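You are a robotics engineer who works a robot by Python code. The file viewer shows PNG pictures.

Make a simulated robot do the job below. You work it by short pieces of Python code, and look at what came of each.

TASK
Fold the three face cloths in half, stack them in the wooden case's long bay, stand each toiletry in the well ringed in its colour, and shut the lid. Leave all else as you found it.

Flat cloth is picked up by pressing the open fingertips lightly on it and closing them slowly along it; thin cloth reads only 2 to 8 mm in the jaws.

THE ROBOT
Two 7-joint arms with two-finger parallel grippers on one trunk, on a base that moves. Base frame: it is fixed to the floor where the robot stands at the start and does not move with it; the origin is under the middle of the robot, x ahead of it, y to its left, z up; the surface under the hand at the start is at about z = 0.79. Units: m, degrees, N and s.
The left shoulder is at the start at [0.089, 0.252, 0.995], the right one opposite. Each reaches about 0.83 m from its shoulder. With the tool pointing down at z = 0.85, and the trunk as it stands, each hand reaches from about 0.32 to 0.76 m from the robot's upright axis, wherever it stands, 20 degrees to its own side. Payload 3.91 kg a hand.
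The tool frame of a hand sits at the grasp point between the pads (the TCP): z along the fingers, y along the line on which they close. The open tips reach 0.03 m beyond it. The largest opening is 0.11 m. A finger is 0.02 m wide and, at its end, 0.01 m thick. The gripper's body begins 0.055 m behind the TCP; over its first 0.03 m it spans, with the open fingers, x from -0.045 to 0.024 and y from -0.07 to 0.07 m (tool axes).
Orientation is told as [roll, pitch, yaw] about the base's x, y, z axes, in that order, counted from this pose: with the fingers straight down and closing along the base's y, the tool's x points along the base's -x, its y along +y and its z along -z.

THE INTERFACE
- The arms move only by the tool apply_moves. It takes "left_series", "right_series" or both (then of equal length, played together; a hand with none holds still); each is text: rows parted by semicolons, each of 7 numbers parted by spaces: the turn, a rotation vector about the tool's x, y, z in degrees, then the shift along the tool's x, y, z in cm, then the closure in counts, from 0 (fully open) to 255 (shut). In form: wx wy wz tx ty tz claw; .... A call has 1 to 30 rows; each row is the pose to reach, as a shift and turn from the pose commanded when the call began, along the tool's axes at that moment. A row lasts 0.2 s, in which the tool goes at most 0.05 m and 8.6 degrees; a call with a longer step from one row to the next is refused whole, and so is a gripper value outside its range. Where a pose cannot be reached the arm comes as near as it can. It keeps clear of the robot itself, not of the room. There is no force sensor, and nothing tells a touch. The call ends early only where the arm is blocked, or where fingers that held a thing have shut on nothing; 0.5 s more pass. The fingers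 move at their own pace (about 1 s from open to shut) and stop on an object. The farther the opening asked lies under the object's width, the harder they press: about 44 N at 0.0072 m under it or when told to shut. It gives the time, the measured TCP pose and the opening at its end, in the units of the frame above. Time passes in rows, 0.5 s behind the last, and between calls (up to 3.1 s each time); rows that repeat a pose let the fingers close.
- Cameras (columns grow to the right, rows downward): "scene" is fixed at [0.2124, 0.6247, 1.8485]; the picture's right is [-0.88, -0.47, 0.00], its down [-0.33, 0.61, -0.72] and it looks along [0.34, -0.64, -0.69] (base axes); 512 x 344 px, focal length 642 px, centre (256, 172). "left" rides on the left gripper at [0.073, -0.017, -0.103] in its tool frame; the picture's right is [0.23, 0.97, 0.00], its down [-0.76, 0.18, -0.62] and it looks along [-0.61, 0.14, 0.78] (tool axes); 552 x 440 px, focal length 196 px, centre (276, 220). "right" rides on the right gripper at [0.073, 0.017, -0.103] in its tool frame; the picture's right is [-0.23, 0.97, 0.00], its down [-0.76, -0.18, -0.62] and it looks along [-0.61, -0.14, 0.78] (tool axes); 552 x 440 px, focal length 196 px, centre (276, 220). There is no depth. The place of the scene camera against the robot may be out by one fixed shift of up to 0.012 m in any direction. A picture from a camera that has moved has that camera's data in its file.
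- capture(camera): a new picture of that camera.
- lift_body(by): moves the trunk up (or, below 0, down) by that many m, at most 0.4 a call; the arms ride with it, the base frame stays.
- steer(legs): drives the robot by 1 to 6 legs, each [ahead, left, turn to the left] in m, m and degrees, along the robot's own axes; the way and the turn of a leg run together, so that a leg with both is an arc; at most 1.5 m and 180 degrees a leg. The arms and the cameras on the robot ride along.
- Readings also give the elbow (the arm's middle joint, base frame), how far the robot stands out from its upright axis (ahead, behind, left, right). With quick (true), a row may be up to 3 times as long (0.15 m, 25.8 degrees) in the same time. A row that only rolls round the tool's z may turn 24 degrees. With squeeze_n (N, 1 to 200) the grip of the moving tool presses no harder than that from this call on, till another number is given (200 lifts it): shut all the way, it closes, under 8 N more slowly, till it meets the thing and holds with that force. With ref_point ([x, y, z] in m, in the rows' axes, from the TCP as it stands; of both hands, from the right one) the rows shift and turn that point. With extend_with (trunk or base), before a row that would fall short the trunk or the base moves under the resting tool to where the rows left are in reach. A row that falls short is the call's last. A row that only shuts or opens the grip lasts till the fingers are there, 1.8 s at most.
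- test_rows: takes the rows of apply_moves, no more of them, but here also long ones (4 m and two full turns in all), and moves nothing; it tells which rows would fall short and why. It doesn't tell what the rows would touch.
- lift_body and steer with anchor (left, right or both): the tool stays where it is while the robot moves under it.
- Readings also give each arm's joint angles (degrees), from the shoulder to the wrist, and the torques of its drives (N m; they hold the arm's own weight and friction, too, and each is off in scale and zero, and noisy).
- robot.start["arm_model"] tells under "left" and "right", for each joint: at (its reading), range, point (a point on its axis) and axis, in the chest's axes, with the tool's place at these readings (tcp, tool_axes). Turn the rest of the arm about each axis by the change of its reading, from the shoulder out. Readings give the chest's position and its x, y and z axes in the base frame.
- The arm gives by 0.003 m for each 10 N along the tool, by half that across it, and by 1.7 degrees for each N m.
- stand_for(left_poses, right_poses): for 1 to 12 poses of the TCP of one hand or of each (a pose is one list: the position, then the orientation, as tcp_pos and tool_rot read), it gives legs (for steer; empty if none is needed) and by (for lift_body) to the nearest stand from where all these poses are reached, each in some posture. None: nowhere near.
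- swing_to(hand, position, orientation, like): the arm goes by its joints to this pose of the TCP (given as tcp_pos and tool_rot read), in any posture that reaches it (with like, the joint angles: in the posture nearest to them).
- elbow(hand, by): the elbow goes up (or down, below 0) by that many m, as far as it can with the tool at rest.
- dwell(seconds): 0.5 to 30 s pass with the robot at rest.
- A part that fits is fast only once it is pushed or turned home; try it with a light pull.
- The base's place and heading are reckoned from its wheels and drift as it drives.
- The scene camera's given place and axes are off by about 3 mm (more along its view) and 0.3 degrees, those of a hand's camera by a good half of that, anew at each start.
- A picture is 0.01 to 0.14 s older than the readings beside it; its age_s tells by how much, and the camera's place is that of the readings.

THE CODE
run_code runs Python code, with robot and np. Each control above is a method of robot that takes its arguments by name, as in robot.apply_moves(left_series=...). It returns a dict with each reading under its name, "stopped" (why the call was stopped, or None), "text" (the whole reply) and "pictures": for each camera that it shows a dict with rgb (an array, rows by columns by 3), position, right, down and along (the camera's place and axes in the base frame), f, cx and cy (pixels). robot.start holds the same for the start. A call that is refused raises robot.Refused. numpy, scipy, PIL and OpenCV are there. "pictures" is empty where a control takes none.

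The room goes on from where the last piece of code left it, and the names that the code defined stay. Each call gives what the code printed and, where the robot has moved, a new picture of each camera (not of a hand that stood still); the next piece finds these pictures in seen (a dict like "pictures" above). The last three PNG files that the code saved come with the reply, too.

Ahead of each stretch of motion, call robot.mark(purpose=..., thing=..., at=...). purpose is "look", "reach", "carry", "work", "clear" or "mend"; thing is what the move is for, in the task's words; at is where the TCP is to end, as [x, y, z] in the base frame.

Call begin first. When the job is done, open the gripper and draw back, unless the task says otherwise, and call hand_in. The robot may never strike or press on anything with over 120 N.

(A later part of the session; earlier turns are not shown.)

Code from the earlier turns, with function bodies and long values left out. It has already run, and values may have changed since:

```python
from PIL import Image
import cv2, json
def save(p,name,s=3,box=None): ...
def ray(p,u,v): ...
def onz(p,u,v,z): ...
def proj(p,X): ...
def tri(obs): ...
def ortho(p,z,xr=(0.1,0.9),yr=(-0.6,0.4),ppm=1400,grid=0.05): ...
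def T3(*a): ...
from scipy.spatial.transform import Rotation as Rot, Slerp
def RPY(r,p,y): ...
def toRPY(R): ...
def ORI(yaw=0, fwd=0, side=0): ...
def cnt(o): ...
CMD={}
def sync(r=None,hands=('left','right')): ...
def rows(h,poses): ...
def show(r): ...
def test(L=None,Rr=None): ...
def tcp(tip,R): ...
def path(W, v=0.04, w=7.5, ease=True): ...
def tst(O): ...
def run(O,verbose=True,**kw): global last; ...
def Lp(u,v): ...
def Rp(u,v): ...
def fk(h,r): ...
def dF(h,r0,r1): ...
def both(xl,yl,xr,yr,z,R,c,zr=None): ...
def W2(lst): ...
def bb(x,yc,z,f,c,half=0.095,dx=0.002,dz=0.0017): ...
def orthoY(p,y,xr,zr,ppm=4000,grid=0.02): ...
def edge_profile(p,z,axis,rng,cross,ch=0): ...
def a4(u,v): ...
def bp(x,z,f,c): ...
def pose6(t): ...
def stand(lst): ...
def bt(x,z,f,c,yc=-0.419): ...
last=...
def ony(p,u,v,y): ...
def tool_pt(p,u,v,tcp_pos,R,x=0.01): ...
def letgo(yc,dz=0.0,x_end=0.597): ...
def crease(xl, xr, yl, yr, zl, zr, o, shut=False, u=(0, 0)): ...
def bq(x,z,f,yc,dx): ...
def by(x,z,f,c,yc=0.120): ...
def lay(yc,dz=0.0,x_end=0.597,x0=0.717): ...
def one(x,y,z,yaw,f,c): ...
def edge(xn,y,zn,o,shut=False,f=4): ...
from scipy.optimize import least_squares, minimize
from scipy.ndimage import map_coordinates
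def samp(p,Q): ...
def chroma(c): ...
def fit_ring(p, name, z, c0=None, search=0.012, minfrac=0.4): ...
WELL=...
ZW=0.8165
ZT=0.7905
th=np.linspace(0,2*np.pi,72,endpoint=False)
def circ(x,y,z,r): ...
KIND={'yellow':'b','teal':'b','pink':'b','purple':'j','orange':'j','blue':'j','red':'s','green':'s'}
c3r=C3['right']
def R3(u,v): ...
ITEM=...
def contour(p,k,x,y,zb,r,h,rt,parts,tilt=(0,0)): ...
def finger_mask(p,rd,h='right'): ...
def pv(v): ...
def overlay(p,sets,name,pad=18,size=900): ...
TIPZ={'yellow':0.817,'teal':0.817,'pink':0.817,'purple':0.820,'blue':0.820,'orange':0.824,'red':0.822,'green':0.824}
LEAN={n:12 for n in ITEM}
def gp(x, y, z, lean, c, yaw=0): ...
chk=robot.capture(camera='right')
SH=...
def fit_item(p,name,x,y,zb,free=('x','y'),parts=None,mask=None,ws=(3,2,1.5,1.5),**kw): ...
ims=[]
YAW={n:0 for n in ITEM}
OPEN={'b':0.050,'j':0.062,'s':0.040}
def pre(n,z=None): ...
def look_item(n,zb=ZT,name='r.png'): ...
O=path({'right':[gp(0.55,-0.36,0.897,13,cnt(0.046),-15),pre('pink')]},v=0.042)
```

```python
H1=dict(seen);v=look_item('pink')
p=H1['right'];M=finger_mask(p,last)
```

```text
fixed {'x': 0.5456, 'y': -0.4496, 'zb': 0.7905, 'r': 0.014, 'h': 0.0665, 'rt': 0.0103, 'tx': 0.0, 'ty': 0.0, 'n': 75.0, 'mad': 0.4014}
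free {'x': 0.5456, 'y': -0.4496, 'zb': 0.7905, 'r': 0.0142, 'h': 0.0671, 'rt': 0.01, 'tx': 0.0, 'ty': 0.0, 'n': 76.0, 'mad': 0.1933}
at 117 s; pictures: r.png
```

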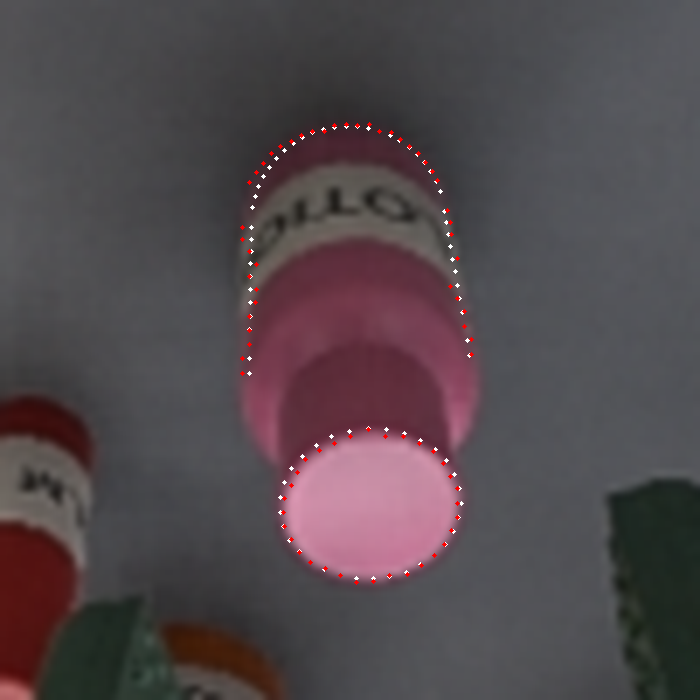

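```python
p_,R__,c_=CMD['right'];CMD['right']=(p_+np.array([0,-0.001,0]),R__,c_)
HOV=0.008;GR={}
def pick_and_hover(n,v,via=None,lean2=None):
    x,y=v['x'],v['y'];ITEM[n]=[x,y];L=LEAN[n];Y=YAW[n];c=cnt(OPEN[KIND[n]]);wx,wy,_=WELL[n];z=TIPZ[n]
    g=gp(x,y,z,L,c,Y)
    robot.mark(purpose="reach",thing=n+" toiletry",at=list(np.round(g[0],3)))
    O=path({'right':[gp(x,y,z+0.035,L,c,Y),g]},v=[0.02,0.016]);O['right']+= [g,(g[0],g[1],255)]
    r=run(O,squeeze_n=18);GR[n]=r
    if abs(r['right_opening']-2*SH[KIND[n]]['r'])>0.006: print('odd opening');return
    zh=z+(ZW+HOV-ZT);zc=z+0.082
    hv=gp(wx,wy,zh,L,255)
    robot.mark(purpose="carry",thing=n+" toiletry",at=list(np.round(hv[0],3)))
    m=lambda s,zz,Yw:gp(x+(wx-x)*s,y+(wy-y)*s,zz,L,255,Yw)
    W=via or [m(0,z+0.045,Y),m(0.10,zc,Y*0.9),m(0.55,zc+0.004,Y*0.3),m(0.92,zc-0.002,0),m(1,zh+0.022,0)]
    O=path({'right':W+[hv]},v=[0.022,0.03]+[0.04]*(len(W)-3)+[0.022,0.012]);t=tst(O)
    if 'every row' in t['text']: return run(O)
r=pick_and_hover('pink',v)
```

```text
right tcp [0.5414, -0.4493, 0.8457] err mm [-0.1  0.3 -0.6] rot [0.2, -12.2, 0.1] open 0.0285 
   q [139.4, 72.6, -100.5, 99.6, -90.9, 80.7, -153.5] tau [13.59, -3.23, 7.81, -0.77, 0.02, -0.21, -0.07]
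rows 15
every row is in reach
right tcp [0.6862, -0.1762, 0.8801] err mm [-0.1  0.8 -0.2] rot [0.1, -12.2, 0.2] open 0.0285 
   q [137.5, 24.3, -97.5, 67.5, -87.5, 82.4, -137.4] tau [23.18, -0.11, 6.59, -1.12, -0.12, -0.24, -0.03]
at 123 s; pictures: scene, right
```

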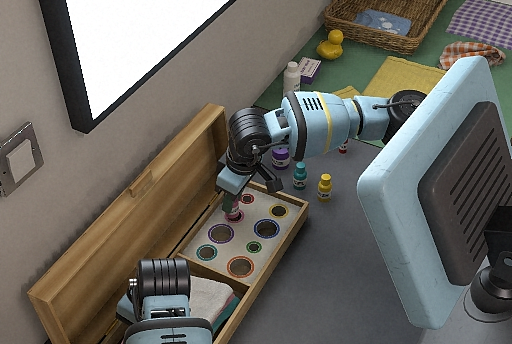

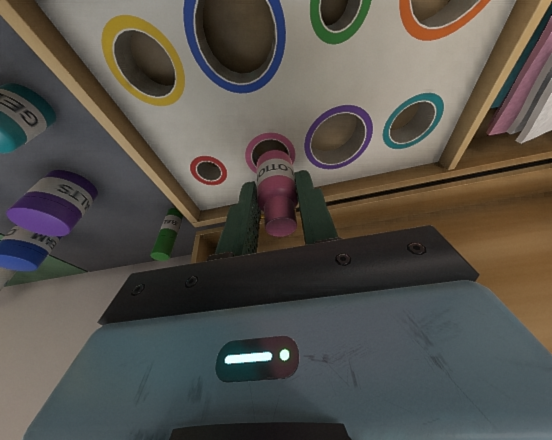

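```python
def tip_of(rd):
    R=RPY(*rd['right_tool_rot']);return np.array(rd['right_tcp_pos'])+0.03*R[:,2],R
def held_guess(n):
    t0,R0=tip_of(GR[n]);t1,R1=tip_of(last)
    b=R1@R0.T@(np.array([*ITEM[n],ZT])-t0)+t1;ax=R1@R0.T@np.array([0,0,1.]);return b,ax
def ring_edges(p,n,c,z,M):
    ro=WELL[n][2]-0.0002;U=np.stack([np.cos(th),np.sin(th)],-1);E=[]
    rs=np.arange(ro-0.0025,ro+0.003,0.0001)
    Q=np.stack([circ(c[0],c[1],z,r) for r in rs],1);col,ok=samp(p,Q);uv=np.round(proj(p,Q)-0.5).astype(int)
    for i in range(len(th)):
        if not ok[i].all() or M[uv[i,:,1],uv[i,:,0]].any(): continue
        ci,co=col[i,:8].mean(0),col[i,-6:].mean(0)
        if chroma(ci)-chroma(co)<0.10 or chroma(co)>0.25 or co.mean()<55: continue
        t=(col[i]-ci)@(co-ci)/((co-ci)@(co-ci));E.append(proj(p,Q[i,np.argmax(t>0.5)]))
    return np.array(E)
def fit_well(p,n,M,z=None,c=None):
    z=z or ZW;c=np.array(c if c is not None else WELL[n][:2]);ro=WELL[n][2]-0.0002
    g=np.arange(-0.008,0.0081,0.0005);best=None
    for dx in g:
        for dy in g:
            a,ok=samp0(p,circ(c[0]+dx,c[1]+dy,z,ro-0.002),M);b,ok2=samp0(p,circ(c[0]+dx,c[1]+dy,z,ro+0.002),M)
            s=(np.clip(chroma(a)-chroma(b),0,0.3)*(ok&ok2)*(b.mean(-1)>55)).sum()
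            if best is None or s>best[0]: best=(s,c+[dx,dy])
    c=best[1]
    for it in range(3):
        E=ring_edges(p,n,c,z,M);P=np.array([onz(p,u,v,z)[:2] for u,v in E])
        f=least_squares(lambda a:np.linalg.norm(P-a,axis=1)-ro,c,loss='cauchy',f_scale=0.0002);c=f.x
    f2=least_squares(lambda a:np.linalg.norm(P-a[:2],axis=1)-a[2],[*c,ro],loss='cauchy',f_scale=0.0002)
    return c,f2.x,E
def samp0(p,Q,M):
    uv=np.round(proj(p,Q)-0.5).astype(int);ok=(uv[:,0]>=0)&(uv[:,0]<552)&(uv[:,1]>=0)&(uv[:,1]<440);uv=np.clip(uv,0,[551,439])
    return p['rgb'][uv[:,1],uv[:,0]].astype(float),ok&(M[uv[:,1],uv[:,0]]==0)
def align(n,name='r.png',p=None):
    p=p or seen['right'];M=finger_mask(p,last);b,ax=held_guess(n);k=KIND[n]
    v=fit_item(p,n,b[0],b[1],b[2],mask=M,tx=ax[0],ty=ax[1],ws=(2.5,2,1.5,1.5))
    v2=fit_item(p,n,v['x'],v['y'],b[2],mask=M,tx=ax[0],ty=ax[1],free=('x','y','r','tx','ty'),ws=(1.5,1.5))
    v3=fit_item(p,n,v['x'],v['y'],b[2],mask=M,tx=ax[0],ty=ax[1],free=('x','y'),parts={'base':1,'side':0.012},ws=(1.5,1.5))
    print('guess',b,ax);print('whole',pv(v));print('tilt ',pv(v2));print('foot ',pv(v3))
    M2=M.copy();V=np.vstack([circ(v3['x'],v3['y'],b[2]+hh,SH[k]['r']+0.001) for hh in(0,SH[k]['h'])])
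    cv2.fillConvexPoly(M2,cv2.convexHull(np.round(proj(p,V)-0.5).astype(np.int32)),1)
    c,f2,E=fit_well(p,n,M2);print('well',c,'free r',f2,len(E))
    d=c-[v3['x'],v3['y']];print('shift mm',d*1000,'foot above deck',b[2]-ZW)
    overlay(p,[(v3['_uv'],(255,255,255)),(E,(0,255,0)),(proj(p,circ(*c,ZW,WELL[n][2]-0.0062)),(255,255,0))],name,25,800)
    return d,b[2]
H2=dict(seen);d,zb=align('pink')
for n in ('purple','red','blue','yellow'): print(n,fit_ring(H2['right'],n,ZW))
```

```text
guess [ 0.6904 -0.1766  0.8249] [-0.      0.0017  1.    ]
whole {'x': 0.69, 'y': -0.1752, 'zb': 0.8249, 'r': 0.014, 'h': 0.0665, 'rt': 0.0103, 'tx': -0.0, 'ty': 0.0017, 'n': 57.0, 'mad': 0.4155}
tilt  {'x': 0.691, 'y': -0.1761, 'zb': 0.8249, 'r': 0.015, 'h': 0.0665, 'rt': 0.0103, 'tx': -0.015, 'ty': 0.0189, 'n': 63.0, 'mad': 0.2816}
foot  {'x': 0.69, 'y': -0.1752, 'zb': 0.8249, 'r': 0.014, 'h': 0.0665, 'rt': 0.0103, 'tx': -0.0, 'ty': 0.0017, 'n': 40.0, 'mad': 0.3551}
well [ 0.6872 -0.1785] free r [ 0.6872 -0.1785  0.0215] 46
shift mm [-2.802  -3.3118] foot above deck 0.008400649583862774
purple [ 0.6866 -0.1216  0.0273  1.      0.0001]
red [ 0.6876 -0.2358  0.0159  1.      0.0001]
blue [ 0.609  -0.1787  0.0275  0.6389  0.0001]
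yellow [ 0.6093 -0.236   0.0216  1.      0.0001]
at 123 s; pictures: r.png
```

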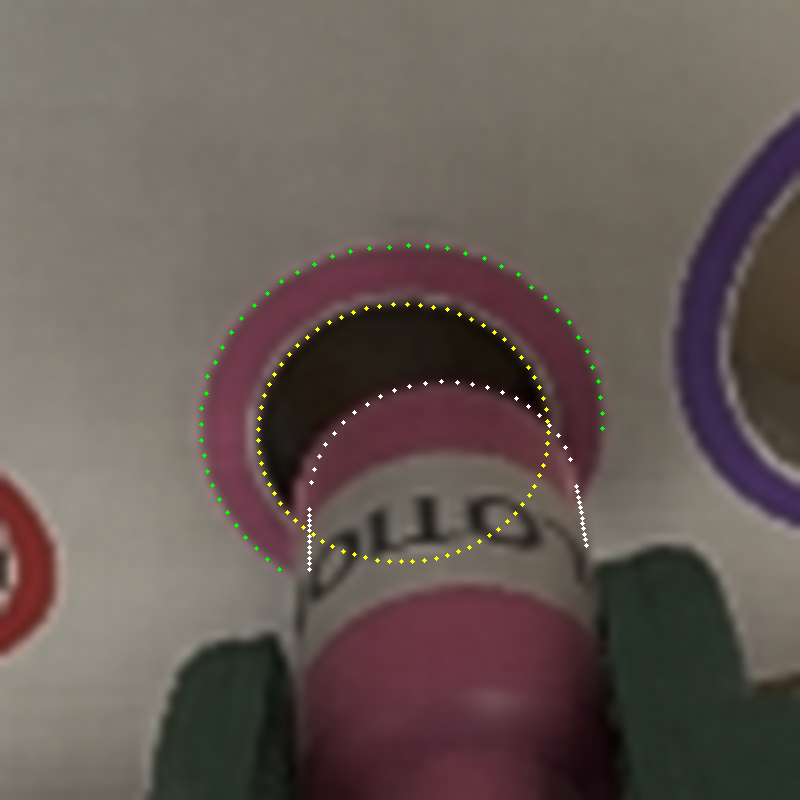

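```python
p=H2['right'];M=finger_mask(p,last);b,ax=held_guess('pink')
for fr in (('x','y','r'),('x','y','r','h','rt'),('x','y','r','tx','ty','rt')):
    v=fit_item(p,'pink',0.691,-0.1761,b[2],mask=M,r=0.015,free=fr,ws=(1.5,1.2,1.2));print(fr,pv(v))
im=p['rgb'].astype(np.float32);im=np.clip((im/255)**0.6*255*1.15,0,255).astype(np.uint8)
q=dict(p);q['rgb']=im
overlay(q,[(v['_uv'][::2],(255,255,255))],'r.png',10,1000)
c=np.array([0.6866,-0.1216]);rs=np.arange(0.019,0.024,0.0003)
print([(round(float(r),4),int(np.median(samp(p,circ(*c,ZW,r))[0].mean(-1)))) for r in rs])
c=np.array([0.6093,-0.236]);rs=np.arange(0.014,0.018,0.0002)
print([(round(float(r),4),int(np.median(samp(p,circ(*c,ZW,r))[0].mean(-1)))) for r in rs])
```

```text
('x', 'y', 'r') {'x': 0.6904, 'y': -0.1759, 'zb': 0.8249, 'r': 0.0146, 'h': 0.0665, 'rt': 0.0103, 'tx': 0.0, 'ty': 0.0, 'n': 51.0, 'mad': 0.2998}
('x', 'y', 'r', 'h', 'rt') {'x': 0.6911, 'y': -0.1758, 'zb': 0.8249, 'r': 0.0151, 'h': 0.0654, 'rt': 0.0106, 'tx': 0.0, 'ty': 0.0, 'n': 56.0, 'mad': 0.2504}
('x', 'y', 'r', 'tx', 'ty', 'rt') {'x': 0.6911, 'y': -0.1761, 'zb': 0.8249, 'r': 0.0151, 'h': 0.0665, 'rt': 0.01, 'tx': -0.0173, 'ty': 0.0193, 'n': 59.0, 'mad': 0.2584}
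[(0.019, 59), (0.0193, 59), (0.0196, 59), (0.0199, 59), (0.0202, 59), (0.0205, 61), (0.0208, 66), (0.0211, 73), (0.0214, 85), (0.0217, 106), (0.022, 120), (0.0223, 125), (0.0226, 110), (0.0229, 91), (0.0232, 76), (0.0235, 71), (0.0238, 67)]
[(0.014, 48), (0.0142, 49), (0.0144, 49), (0.0146, 49), (0.0148, 48), (0.015, 49), (0.0152, 52), (0.0154, 60), (0.0156, 73), (0.0158, 94), (0.016, 116), (0.0162, 133), (0.0164, 136), (0.0166, 129), (0.0168, 120), (0.017, 112), (0.0172, 106), (0.0174, 104), (0.0176, 103), (0.0178, 103)]
at 123 s; pictures: r.png
```

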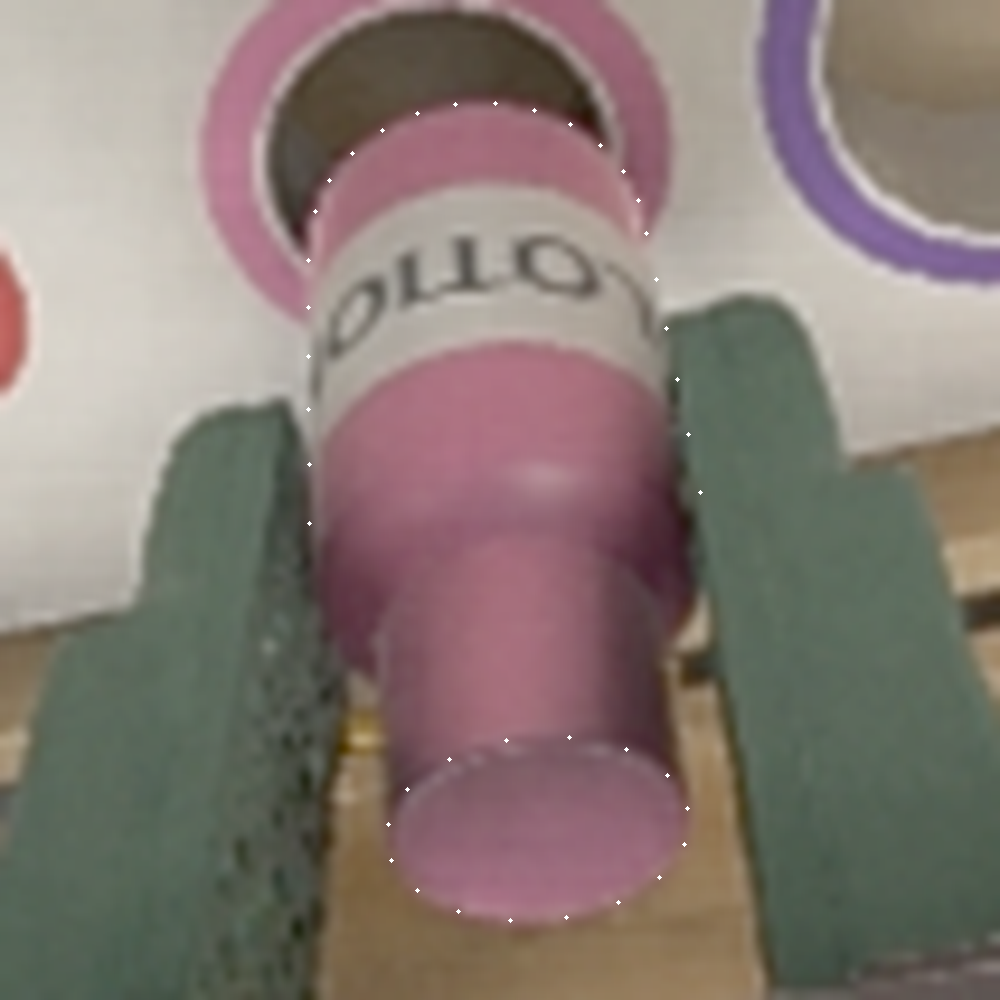

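```python
def insert(n,d,zb,zf=0.7965,check=True):
    p0,R0,_=CMD['right'];r0=last;e0=r0['right_tcp_pos'][2]-p0[2]
    at=lambda s,z:(p0+np.array([d[0]*s,d[1]*s,z-zb]),R0,255)
    robot.mark(purpose="carry",thing=n+" toiletry",at=list(np.round(at(1,zf)[0],3)))
    first=[at(0.8,zb-0.002),at(1,ZW+0.0035),at(1,ZW+0.001),at(1,ZW-0.002),at(1,ZW-0.005)]
    rest=[at(1,z) for z in np.linspace(ZW-0.005,zf+0.001,4)[1:]]+[at(1,zf)]
    if check:
        r=run({'right':first});e=r['right_tcp_pos'][2]-CMD['right'][0][2]-e0;print('entry give',e,dF('right',r0,r))
        if e>0.0015: return False
        r=run({'right':rest})
    else: r=run({'right':first+rest})
    e=r['right_tcp_pos'][2]-CMD['right'][0][2]-e0;print('floor give',e,dF('right',r0,r));return e
e=insert('pink',np.array([-0.0033,-0.0026]),b[2])
```

```text
right tcp [0.6827, -0.1792, 0.8661] err mm [-0.3  0.4 -0.8] rot [0.1, -12.2, 0.2] open 0.0285 
   q [136.4, 25.4, -97.9, 69.6, -88.3, 81.1, -136.5] tau [22.6, -0.23, 6.52, -1.56, -0.25, -0.07, 0.0]
entry give -0.0005993504161372343 [-1.249  -0.111   1.0606]
right tcp [0.6827, -0.1792, 0.8523] err mm [-0.3  0.4  0.4] rot [0.1, -12.2, 0.2] open 0.0285 
   q [135.2, 25.6, -98.3, 70.0, -89.1, 79.9, -136.1] tau [22.34, 0.19, 6.71, -0.98, -0.09, -0.27, -0.03]
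floor give 0.0006006495838627446 [0.1915 0.1507 0.9423]
at 125 s; pictures: scene, right
```

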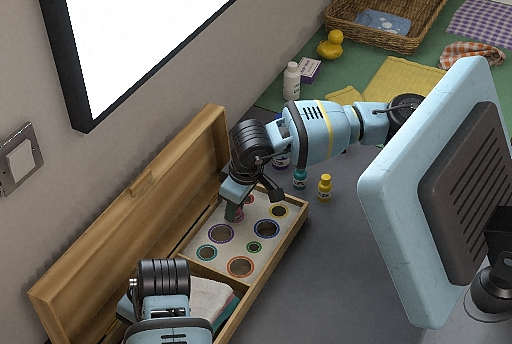

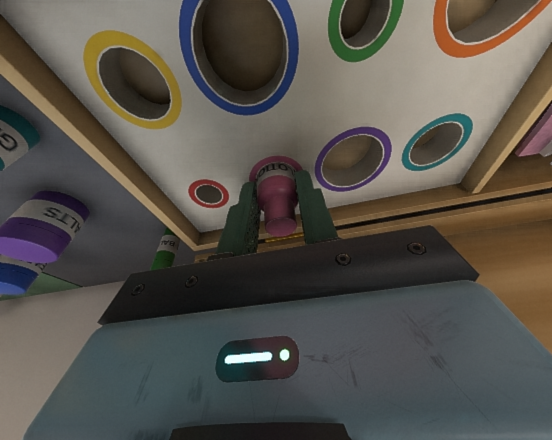

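```python
SH['b'].update(r=0.0143,h=0.0662)
WELL={'orange':(0.609,-0.0645,0.0278),'green':(0.609,-0.1216,0.016),'blue':(0.609,-0.1787,0.0278),'yellow':(0.6092,-0.236,0.0218),
      'teal':(0.6868,-0.0645,0.0218),'purple':(0.6868,-0.1216,0.0278),'pink':(0.687,-0.1785,0.0218),'red':(0.6875,-0.2358,0.016)}
v=fit_item(H1['right'],'red',0.572,-0.512,ZT,parts={'side':0.04,'top':1},ws=(5,3,2));print(pv(v));ITEM['red']=[v['x'],v['y']]
def release_to(n,nxt=None,W=None):
    p0,R0,_=CMD['right'];o=last['right_opening']+0.009;c=cnt(o);up=0.884-(p0[2]+0.03*R0[2,2])
    robot.mark(purpose="clear",thing=n+" toiletry",at=list(np.round(p0+[0,0,up],3)))
    first=[(p0,R0,c),(p0+[0,0,0.008],R0,c)]
    if nxt is None: return run({'right':first+[(p0+[0,0,0.025],R0,c),(p0+[0,0,0.045],R0,c),(p0+[0,0,up],R0,c)]})
    run({'right':first[:1]},verbose=False)
    g=pre(nxt);robot.mark(purpose="reach",thing=nxt+" toiletry",at=list(np.round(g[0],3)))
    a=p0+[-0.002,0,up-0.012];mid=lambda s,z:(np.array([*(a+(g[0]-a)*s)[:2],z]),Slerp([0,1],Rot.from_matrix([R0,g[1]]))(s).as_matrix(),c+(g[2]-c)*min(1,s*1.3))
    W=W or [mid(0.10,0.922),mid(0.85,0.920)]
    O=path({'right':[(a,R0,c)]+W+[g]},v=[0.02,0.03]+[0.044]*(len(W)-1)+[0.03]);t=tst(O)
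    if 'every row' in t['text']: return run(O)
r=release_to('pink','red')
```

```text
{'x': 0.5698, 'y': -0.5083, 'zb': 0.7905, 'r': 0.0087, 'h': 0.0625, 'rt': 0.0092, 'tx': 0.0, 'ty': 0.0, 'n': 46.0, 'mad': 0.3712}
rows 13
every row is in reach
right tcp [0.566, -0.5086, 0.8953] err mm [ 0.3 -0.3 -1. ] rot [0.0, -11.7, 0.3] open 0.0405 
   q [142.7, 69.7, -97.4, 84.1, -87.9, 87.4, -166.5] tau [14.64, -3.64, 7.33, -0.52, -0.05, -0.3, -0.01]
at 129 s; pictures: scene, right
```

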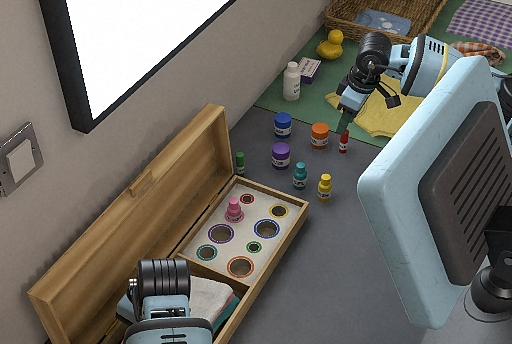

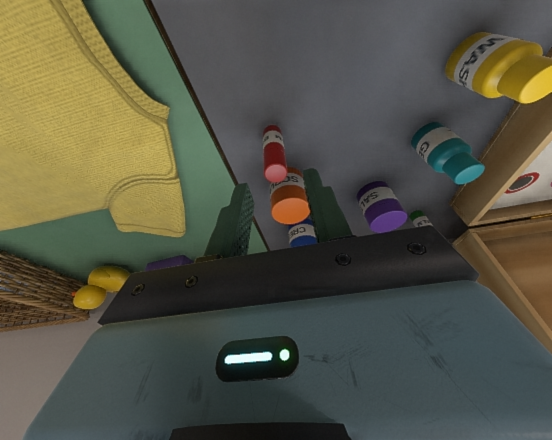

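```python
H3=dict(seen);v=look_item('red');save(H3['scene'],'s.png',7,(180,100,360,290))
```

```text
fixed {'x': 0.5689, 'y': -0.5079, 'zb': 0.7905, 'r': 0.0087, 'h': 0.0625, 'rt': 0.0092, 'tx': 0.0, 'ty': 0.0, 'n': 62.0, 'mad': 0.391}
free {'x': 0.5672, 'y': -0.5077, 'zb': 0.7905, 'r': 0.0088, 'h': 0.0649, 'rt': 0.009, 'tx': 0.0, 'ty': 0.0, 'n': 75.0, 'mad': 0.1733}
at 129 s; pictures: r.png, s.png
```

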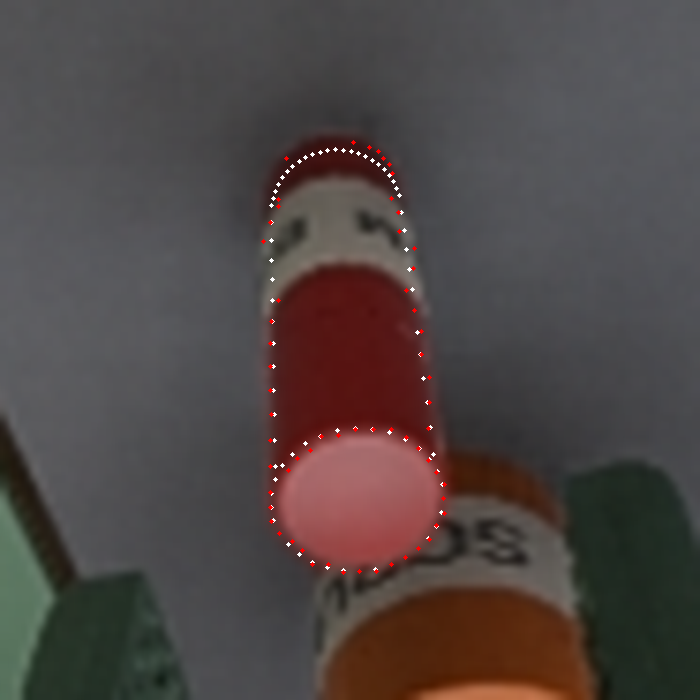

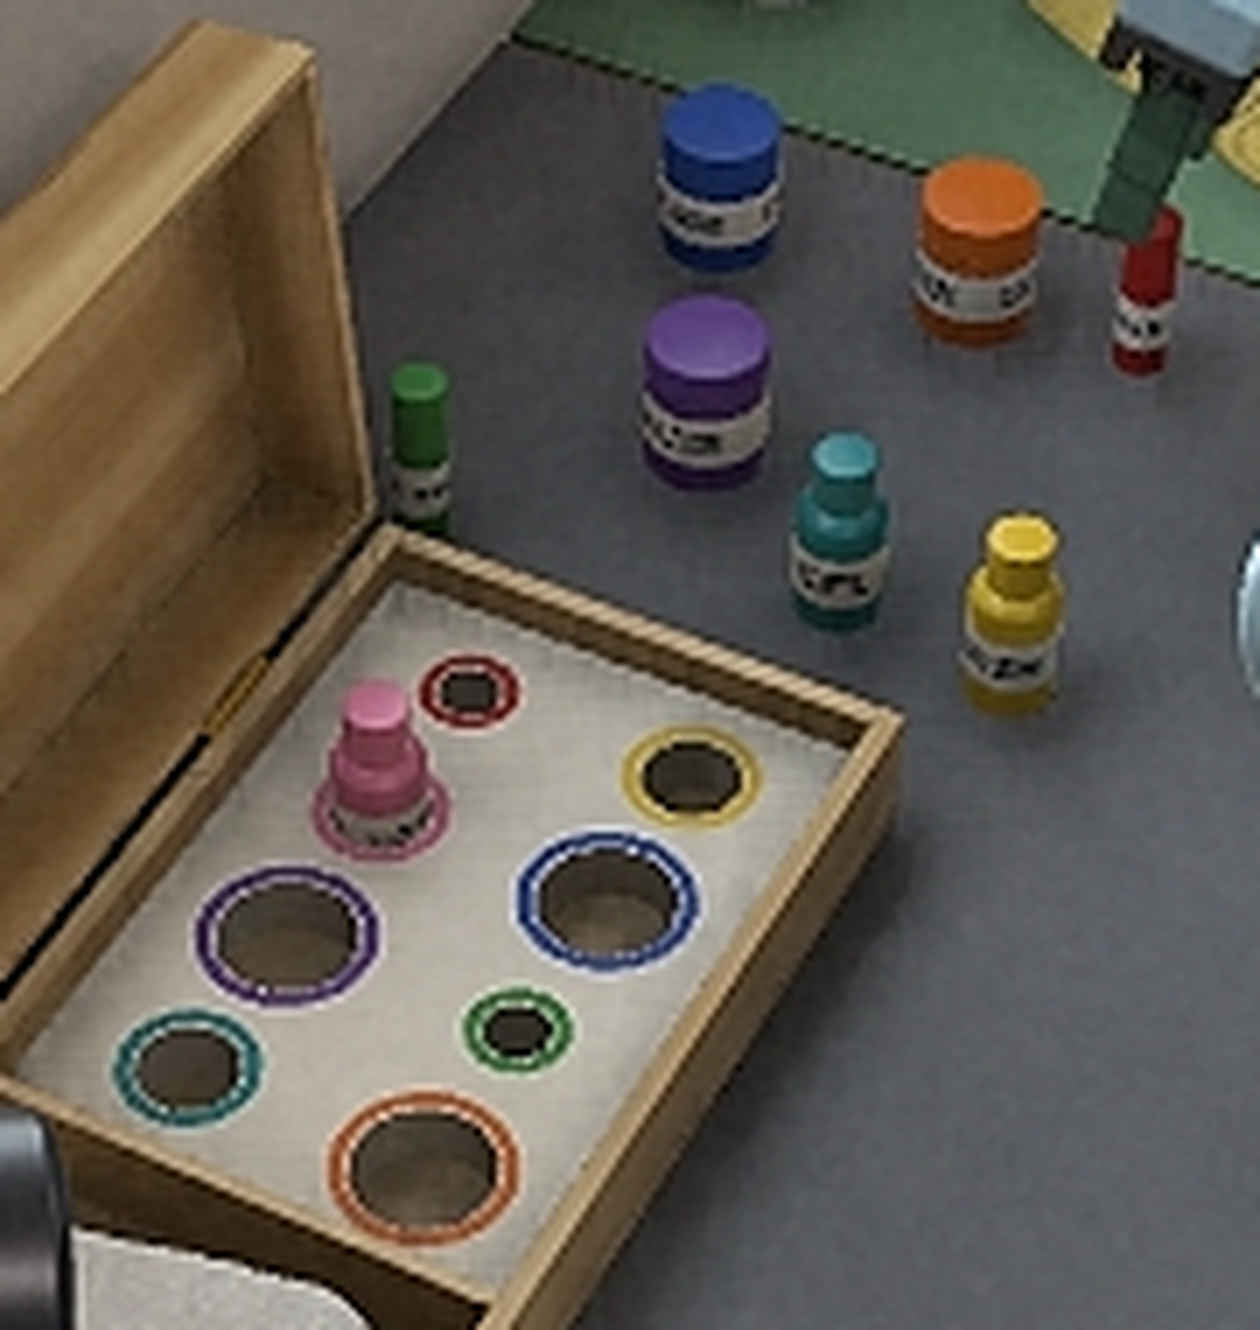

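```python
SH['s'].update(r=0.0087,h=0.064,rt=0.009)
r=pick_and_hover('red',dict(x=0.5675,y=-0.5077))
```

```text
right tcp [0.5635, -0.5076, 0.8504] err mm [ 0.2  0.1 -0.9] rot [0.1, -12.1, 0.1] open 0.0184 
   q [137.7, 71.5, -98.1, 86.7, -89.4, 81.5, -165.3] tau [14.71, -2.81, 7.52, -0.47, 0.03, -0.27, -0.05]
rows 15
every row is in reach
right tcp [0.6831, -0.2364, 0.8851] err mm [-0.2 -0.6 -0.2] rot [0.1, -12.2, 0.0] open 0.0182 
   q [137.9, 31.5, -97.5, 70.0, -87.4, 82.6, -142.1] tau [21.66, -1.77, 6.94, -1.46, -0.05, -0.21, -0.03]
at 135 s; pictures: scene, right
```

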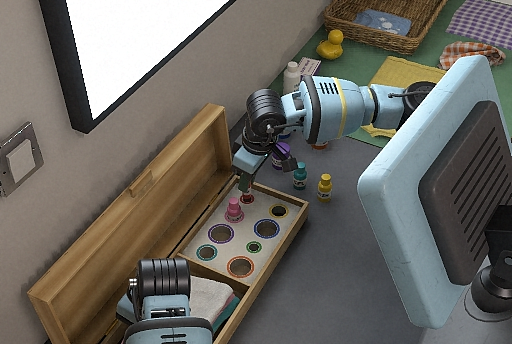

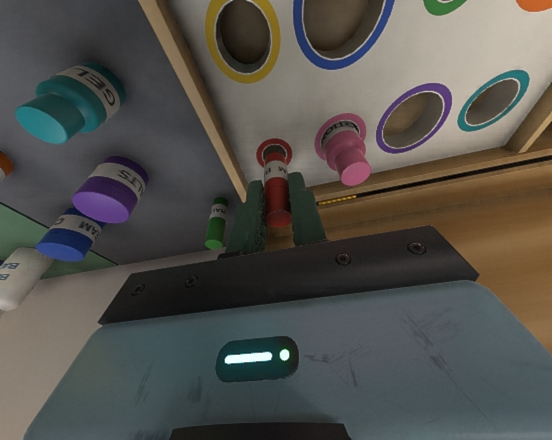

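```python
H4=dict(seen);d,zb=align('red')
```

```text
guess [ 0.6872 -0.2365  0.8252] [-0.0017  0.      1.    ]
whole {'x': 0.6866, 'y': -0.2356, 'zb': 0.8252, 'r': 0.0087, 'h': 0.064, 'rt': 0.009, 'tx': -0.0017, 'ty': 0.0, 'n': 42.0, 'mad': 0.301}
tilt  {'x': 0.6874, 'y': -0.2354, 'zb': 0.8252, 'r': 0.0095, 'h': 0.064, 'rt': 0.009, 'tx': -0.0069, 'ty': -0.0015, 'n': 44.0, 'mad': 0.2437}
foot  {'x': 0.6863, 'y': -0.2358, 'zb': 0.8252, 'r': 0.0087, 'h': 0.064, 'rt': 0.009, 'tx': -0.0017, 'ty': 0.0, 'n': 38.0, 'mad': 0.2397}
well [ 0.6866 -0.2352] free r [ 0.6867 -0.2353  0.0159] 48
shift mm [0.2334 0.5491] foot above deck 0.008707072231107227
at 135 s; pictures: r.png
```

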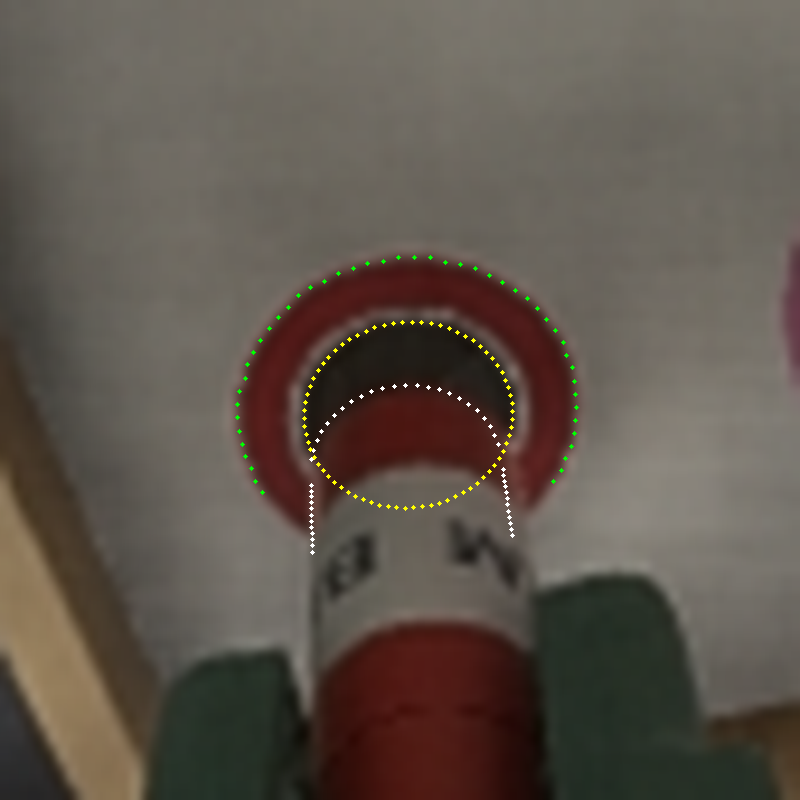

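```python
SH['s'].update(r=0.009,rt=0.009)
e=insert('red',np.array([-0.0002,0.0003]),zb)
if e is not False and e<0.002:
    r=release_to('red','yellow')
```

```text
right tcp [0.6831, -0.2352, 0.8711] err mm [-0.   0.3 -0.5] rot [0.1, -12.1, 0.1] open 0.0182 
   q [136.7, 31.7, -97.8, 70.6, -88.2, 81.4, -141.6] tau [21.78, -0.45, 6.93, -0.82, -0.15, -0.32, 0.01]
entry give -0.00029292776889278116 [ 2.5975  1.5657 -0.8794]
right tcp [0.683, -0.2355, 0.8567] err mm [-0.1  0.   0.1] rot [0.1, -12.1, 0.1] open 0.0182 
   q [135.4, 31.9, -98.1, 71.2, -89.0, 80.1, -141.2] tau [21.34, -0.45, 6.62, -1.05, -0.12, -0.34, 0.01]
floor give 0.0003070722311072638 [ 1.8596  1.6437 -0.0052]
rows 9
every row is in reach
right tcp [0.5441, -0.3403, 0.8994] err mm [-0.1  0.2 -0.6] rot [0.0, -12.2, 0.1] open 0.0483 
   q [142.9, 61.9, -96.3, 106.0, -88.3, 87.3, -136.5] tau [15.34, -3.38, 7.24, -1.71, 0.03, -0.1, -0.04]
at 140 s; pictures: scene, right
```

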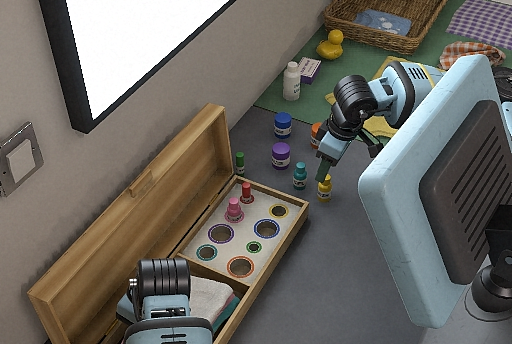

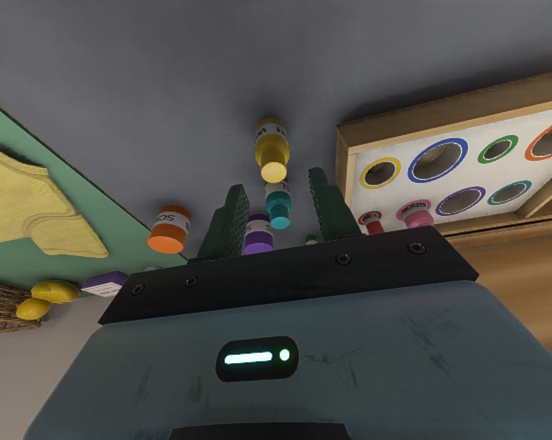

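```python
H5=dict(seen);v=look_item('yellow');save(H5['scene'],'s.png',6,(180,100,360,290))
```

```text
fixed {'x': 0.5463, 'y': -0.3409, 'zb': 0.7905, 'r': 0.0143, 'h': 0.0662, 'rt': 0.0103, 'tx': 0.0, 'ty': 0.0, 'n': 73.0, 'mad': 0.287}
free {'x': 0.5456, 'y': -0.3407, 'zb': 0.7905, 'r': 0.0137, 'h': 0.0673, 'rt': 0.0102, 'tx': 0.0, 'ty': 0.0, 'n': 73.0, 'mad': 0.2271}
at 140 s; pictures: r.png, s.png
```

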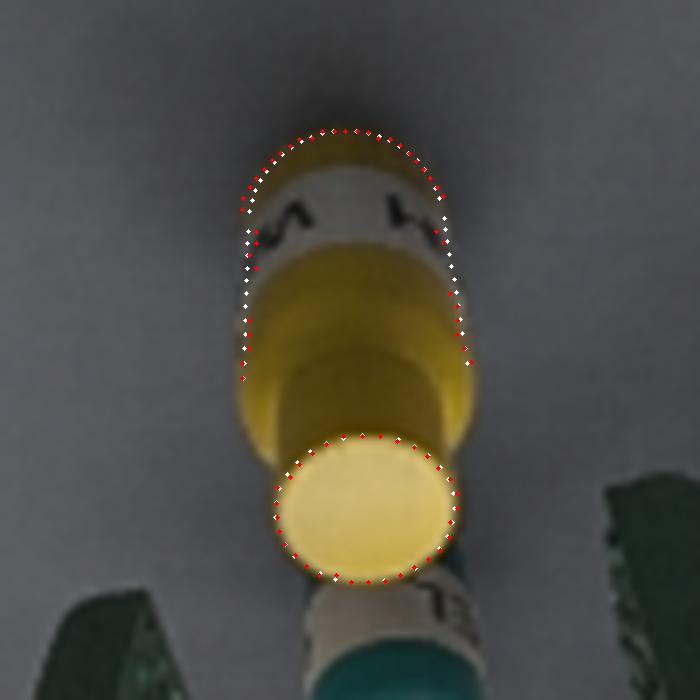

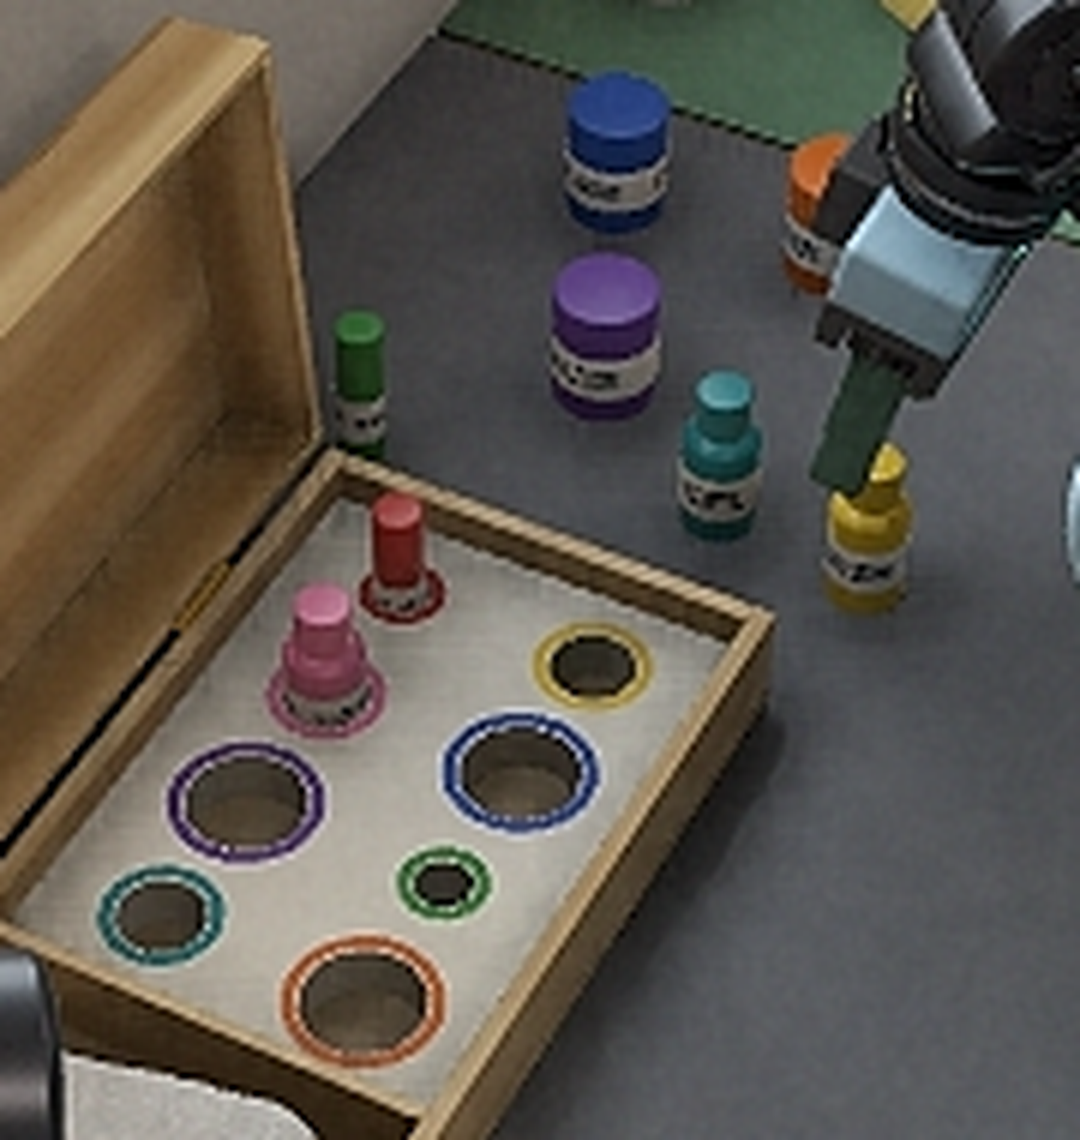

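```python
x,y=0.546,-0.3408;wx,wy,_=WELL['yellow'];z=TIPZ['yellow']
m=lambda s,zz:gp(x+(wx-x)*s,y+(wy-y)*s,zz,12,255)
r=pick_and_hover('yellow',dict(x=x,y=y),via=[m(0,z+0.03),m(0.15,z+0.056),m(0.55,z+0.062),m(0.92,z+0.054),m(1,z+0.044)])
```

```text
right tcp [0.5418, -0.3411, 0.8462] err mm [-0.  -0.3 -0.1] rot [0.0, -12.1, 0.1] open 0.0285 
   q [138.6, 63.1, -99.8, 108.3, -92.6, 81.0, -135.1] tau [15.09, -1.94, 7.5, -0.92, -0.07, -0.2, -0.06]
rows 8
every row is in reach
right tcp [0.605, -0.2358, 0.88] err mm [-0.   0.2 -0.3] rot [0.0, -12.2, 0.1] open 0.0285 
   q [139.8, 42.5, -97.4, 94.0, -89.2, 83.5, -129.1] tau [18.86, -1.32, 7.45, -0.86, -0.16, -0.26, -0.01]
at 145 s; pictures: scene, right
```

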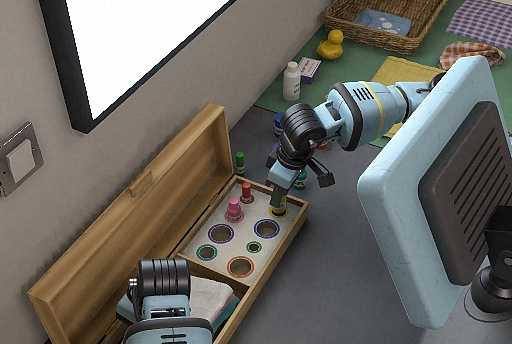

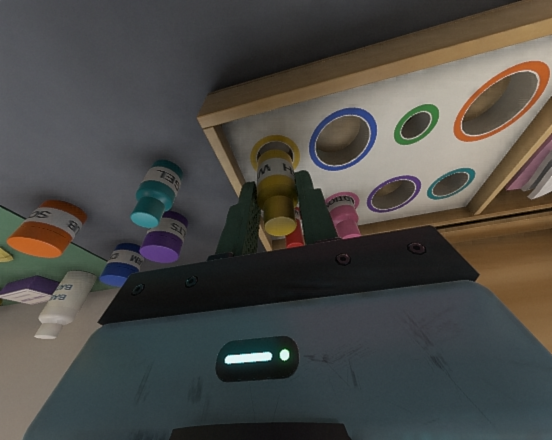

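```python
H6=dict(seen);d,zb=align('yellow')
```

```text
guess [ 0.6093 -0.2355  0.8243] [-0.0017 -0.      1.    ]
whole {'x': 0.6093, 'y': -0.2351, 'zb': 0.8243, 'r': 0.0143, 'h': 0.0662, 'rt': 0.0103, 'tx': -0.0017, 'ty': -0.0, 'n': 60.0, 'mad': 0.3013}
tilt  {'x': 0.6099, 'y': -0.2357, 'zb': 0.8243, 'r': 0.015, 'h': 0.0662, 'rt': 0.0103, 'tx': -0.0091, 'ty': 0.0125, 'n': 62.0, 'mad': 0.2721}
foot  {'x': 0.6091, 'y': -0.2353, 'zb': 0.8243, 'r': 0.0143, 'h': 0.0662, 'rt': 0.0103, 'tx': -0.0017, 'ty': -0.0, 'n': 43.0, 'mad': 0.2808}
well [ 0.6088 -0.2346] free r [ 0.6087 -0.2346  0.0215] 45
shift mm [-0.356   0.6981] foot above deck 0.007807416117753263
at 145 s; pictures: r.png
```

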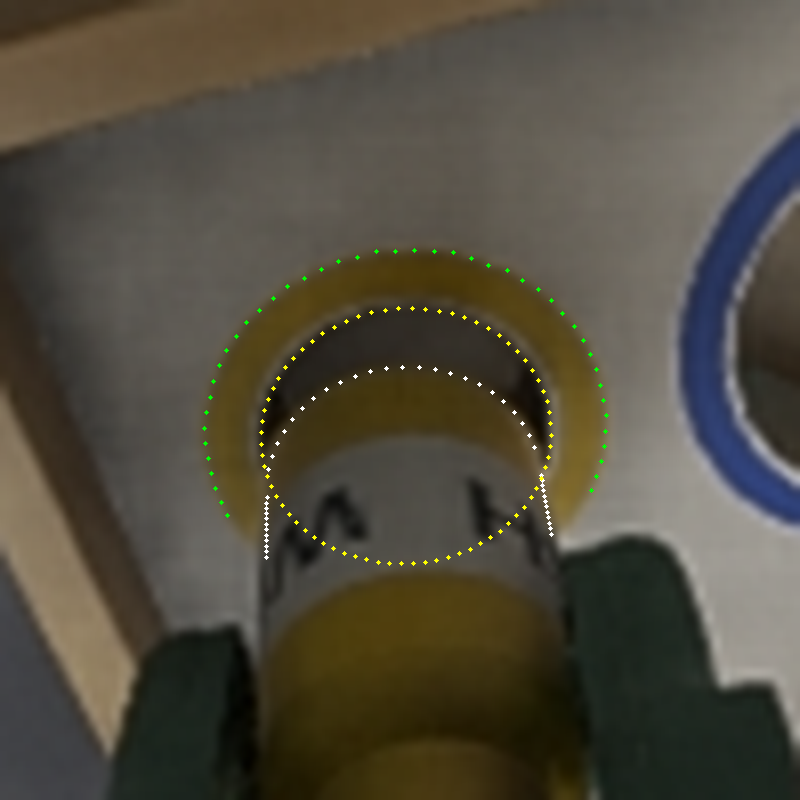

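```python
e=insert('yellow',np.array([-0.0005,0.0008]),zb)
if e is not False and e<0.002:
    ITEM['teal']=[0.611,-0.349]
    r=release_to('yellow','teal',W=[gp(0.609,-0.255,0.886,12,cnt(0.043)),gp(0.610,-0.32,0.882,12,cnt(0.05))])
```

```text
right tcp [0.6052, -0.2347, 0.867] err mm [ 0.7  0.5 -0.5] rot [0.0, -12.2, 0.1] open 0.0285 
   q [138.5, 42.5, -97.8, 94.5, -90.3, 82.3, -128.5] tau [19.24, -0.97, 7.55, -1.4, -0.14, -0.25, -0.01]
entry give -0.00019258388224674405 [-0.8037  0.7533 -0.5092]
right tcp [0.6048, -0.2347, 0.8524] err mm [ 0.3  0.5 -0.1] rot [0.0, -12.2, 0.1] open 0.0285 
   q [137.7, 42.7, -99.2, 95.0, -91.2, 80.4, -128.0] tau [20.04, -0.92, 7.86, -1.26, -0.09, -0.15, -0.07]
floor give 0.00020741611775332292 [ 0.2508  0.9743 -2.1321]
rows 7
every row is in reach
right tcp [0.6073, -0.3491, 0.8991] err mm [ 0.5 -0.1 -0.9] rot [0.1, -12.2, 0.1] open 0.0486 
   q [142.0, 53.8, -97.8, 89.8, -87.6, 85.3, -144.8] tau [18.32, -2.28, 7.14, -0.89, -0.11, -0.12, -0.03]
at 150 s; pictures: scene, right
```

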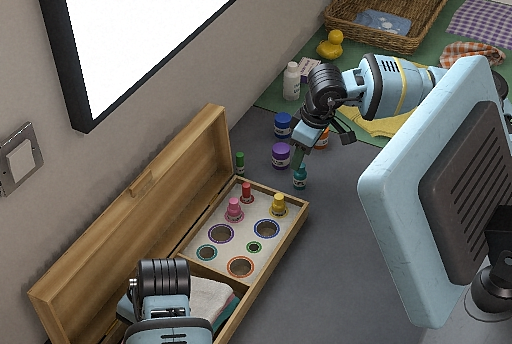

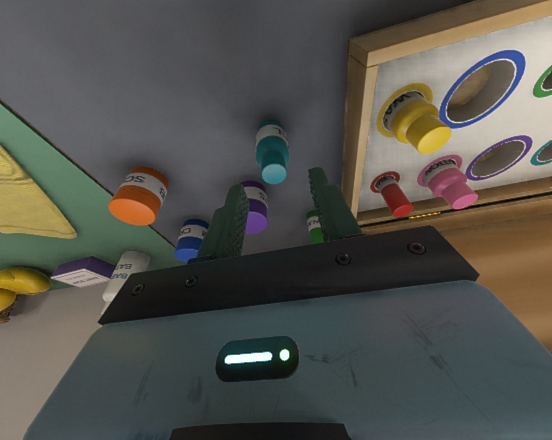

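```python
H7=dict(seen);v=look_item('teal')
```

```text
fixed {'x': 0.6108, 'y': -0.3499, 'zb': 0.7905, 'r': 0.0143, 'h': 0.0662, 'rt': 0.0103, 'tx': 0.0, 'ty': 0.0, 'n': 72.0, 'mad': 0.3473}
free {'x': 0.6103, 'y': -0.3497, 'zb': 0.7905, 'r': 0.014, 'h': 0.067, 'rt': 0.0099, 'tx': 0.0, 'ty': 0.0, 'n': 73.0, 'mad': 0.1756}
at 150 s; pictures: r.png
```

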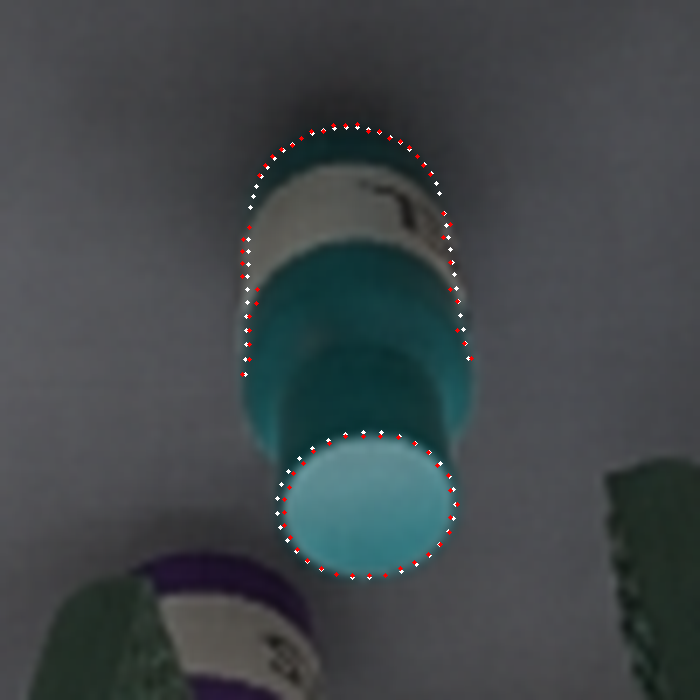

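```python
def arc(n,x,y,clear=0.087):
    wx,wy,_=WELL[n];z=TIPZ[n];Y=YAW[n];L=LEAN[n];zc=z+clear
    m=lambda s,zz,Yw:gp(x+(wx-x)*s,y+(wy-y)*s,zz,L,255,Yw)
    return [m(0,z+0.045,Y),m(0.12,zc-0.003,Y*0.9),m(0.55,zc+0.002,Y*0.3),m(0.92,zc-0.004,0),m(1,z+0.056,0)]
WELL['teal']=(0.6868,-0.0650,0.0218)
r=pick_and_hover('teal',dict(x=0.6106,y=-0.3498),via=arc('teal',0.6106,-0.3498))
```

```text
right tcp [0.6068, -0.3496, 0.8459] err mm [ 0.4  0.2 -0.4] rot [0.0, -12.1, 0.1] open 0.0287 
   q [136.6, 54.9, -98.9, 91.8, -91.1, 79.9, -143.4] tau [17.88, -1.86, 7.56, -0.85, -0.05, -0.19, -0.06]
rows 15
every row is in reach
right tcp [0.6827, -0.0649, 0.8799] err mm [ 0.1  0.1 -0.4] rot [0.3, -12.0, 0.0] open 0.0285 
   q [136.2, 9.3, -96.2, 58.6, -87.9, 83.3, -131.1] tau [23.4, 0.63, 5.95, -1.15, -0.16, -0.28, 0.01]
at 156 s; pictures: scene, right
```

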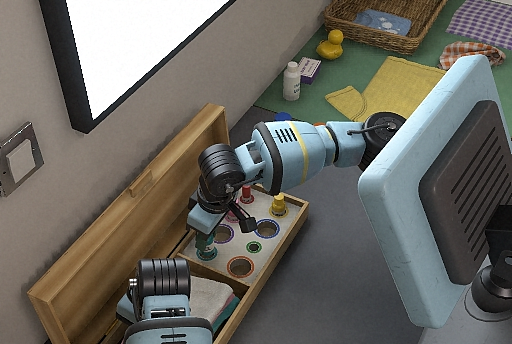

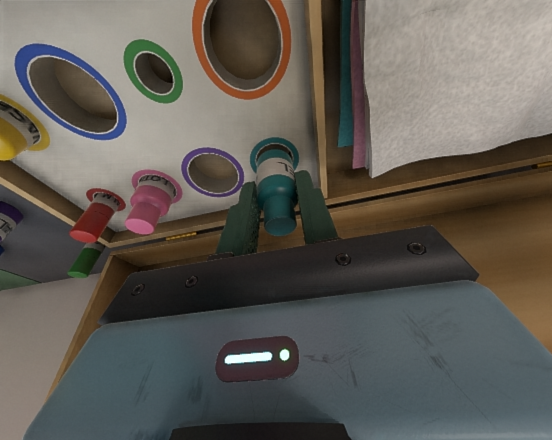

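```python
H8=dict(seen);d,zb=align('teal')
```

```text
guess [ 0.6864 -0.0648  0.8245] [ 0.0017 -0.0051  1.    ]
whole {'x': 0.6857, 'y': -0.0639, 'zb': 0.8245, 'r': 0.0143, 'h': 0.0662, 'rt': 0.0103, 'tx': 0.0017, 'ty': -0.0051, 'n': 56.0, 'mad': 0.3133}
tilt  {'x': 0.6864, 'y': -0.0642, 'zb': 0.8245, 'r': 0.0149, 'h': 0.0662, 'rt': 0.0103, 'tx': -0.0093, 'ty': 0.0088, 'n': 60.0, 'mad': 0.2108}
foot  {'x': 0.6857, 'y': -0.0641, 'zb': 0.8245, 'r': 0.0143, 'h': 0.0662, 'rt': 0.0103, 'tx': 0.0017, 'ty': -0.0051, 'n': 44.0, 'mad': 0.4239}
well [ 0.6878 -0.0643] free r [ 0.6876 -0.0642  0.0214] 45
shift mm [ 2.1224 -0.2111] foot above deck 0.007993131466612291
at 156 s; pictures: r.png
```

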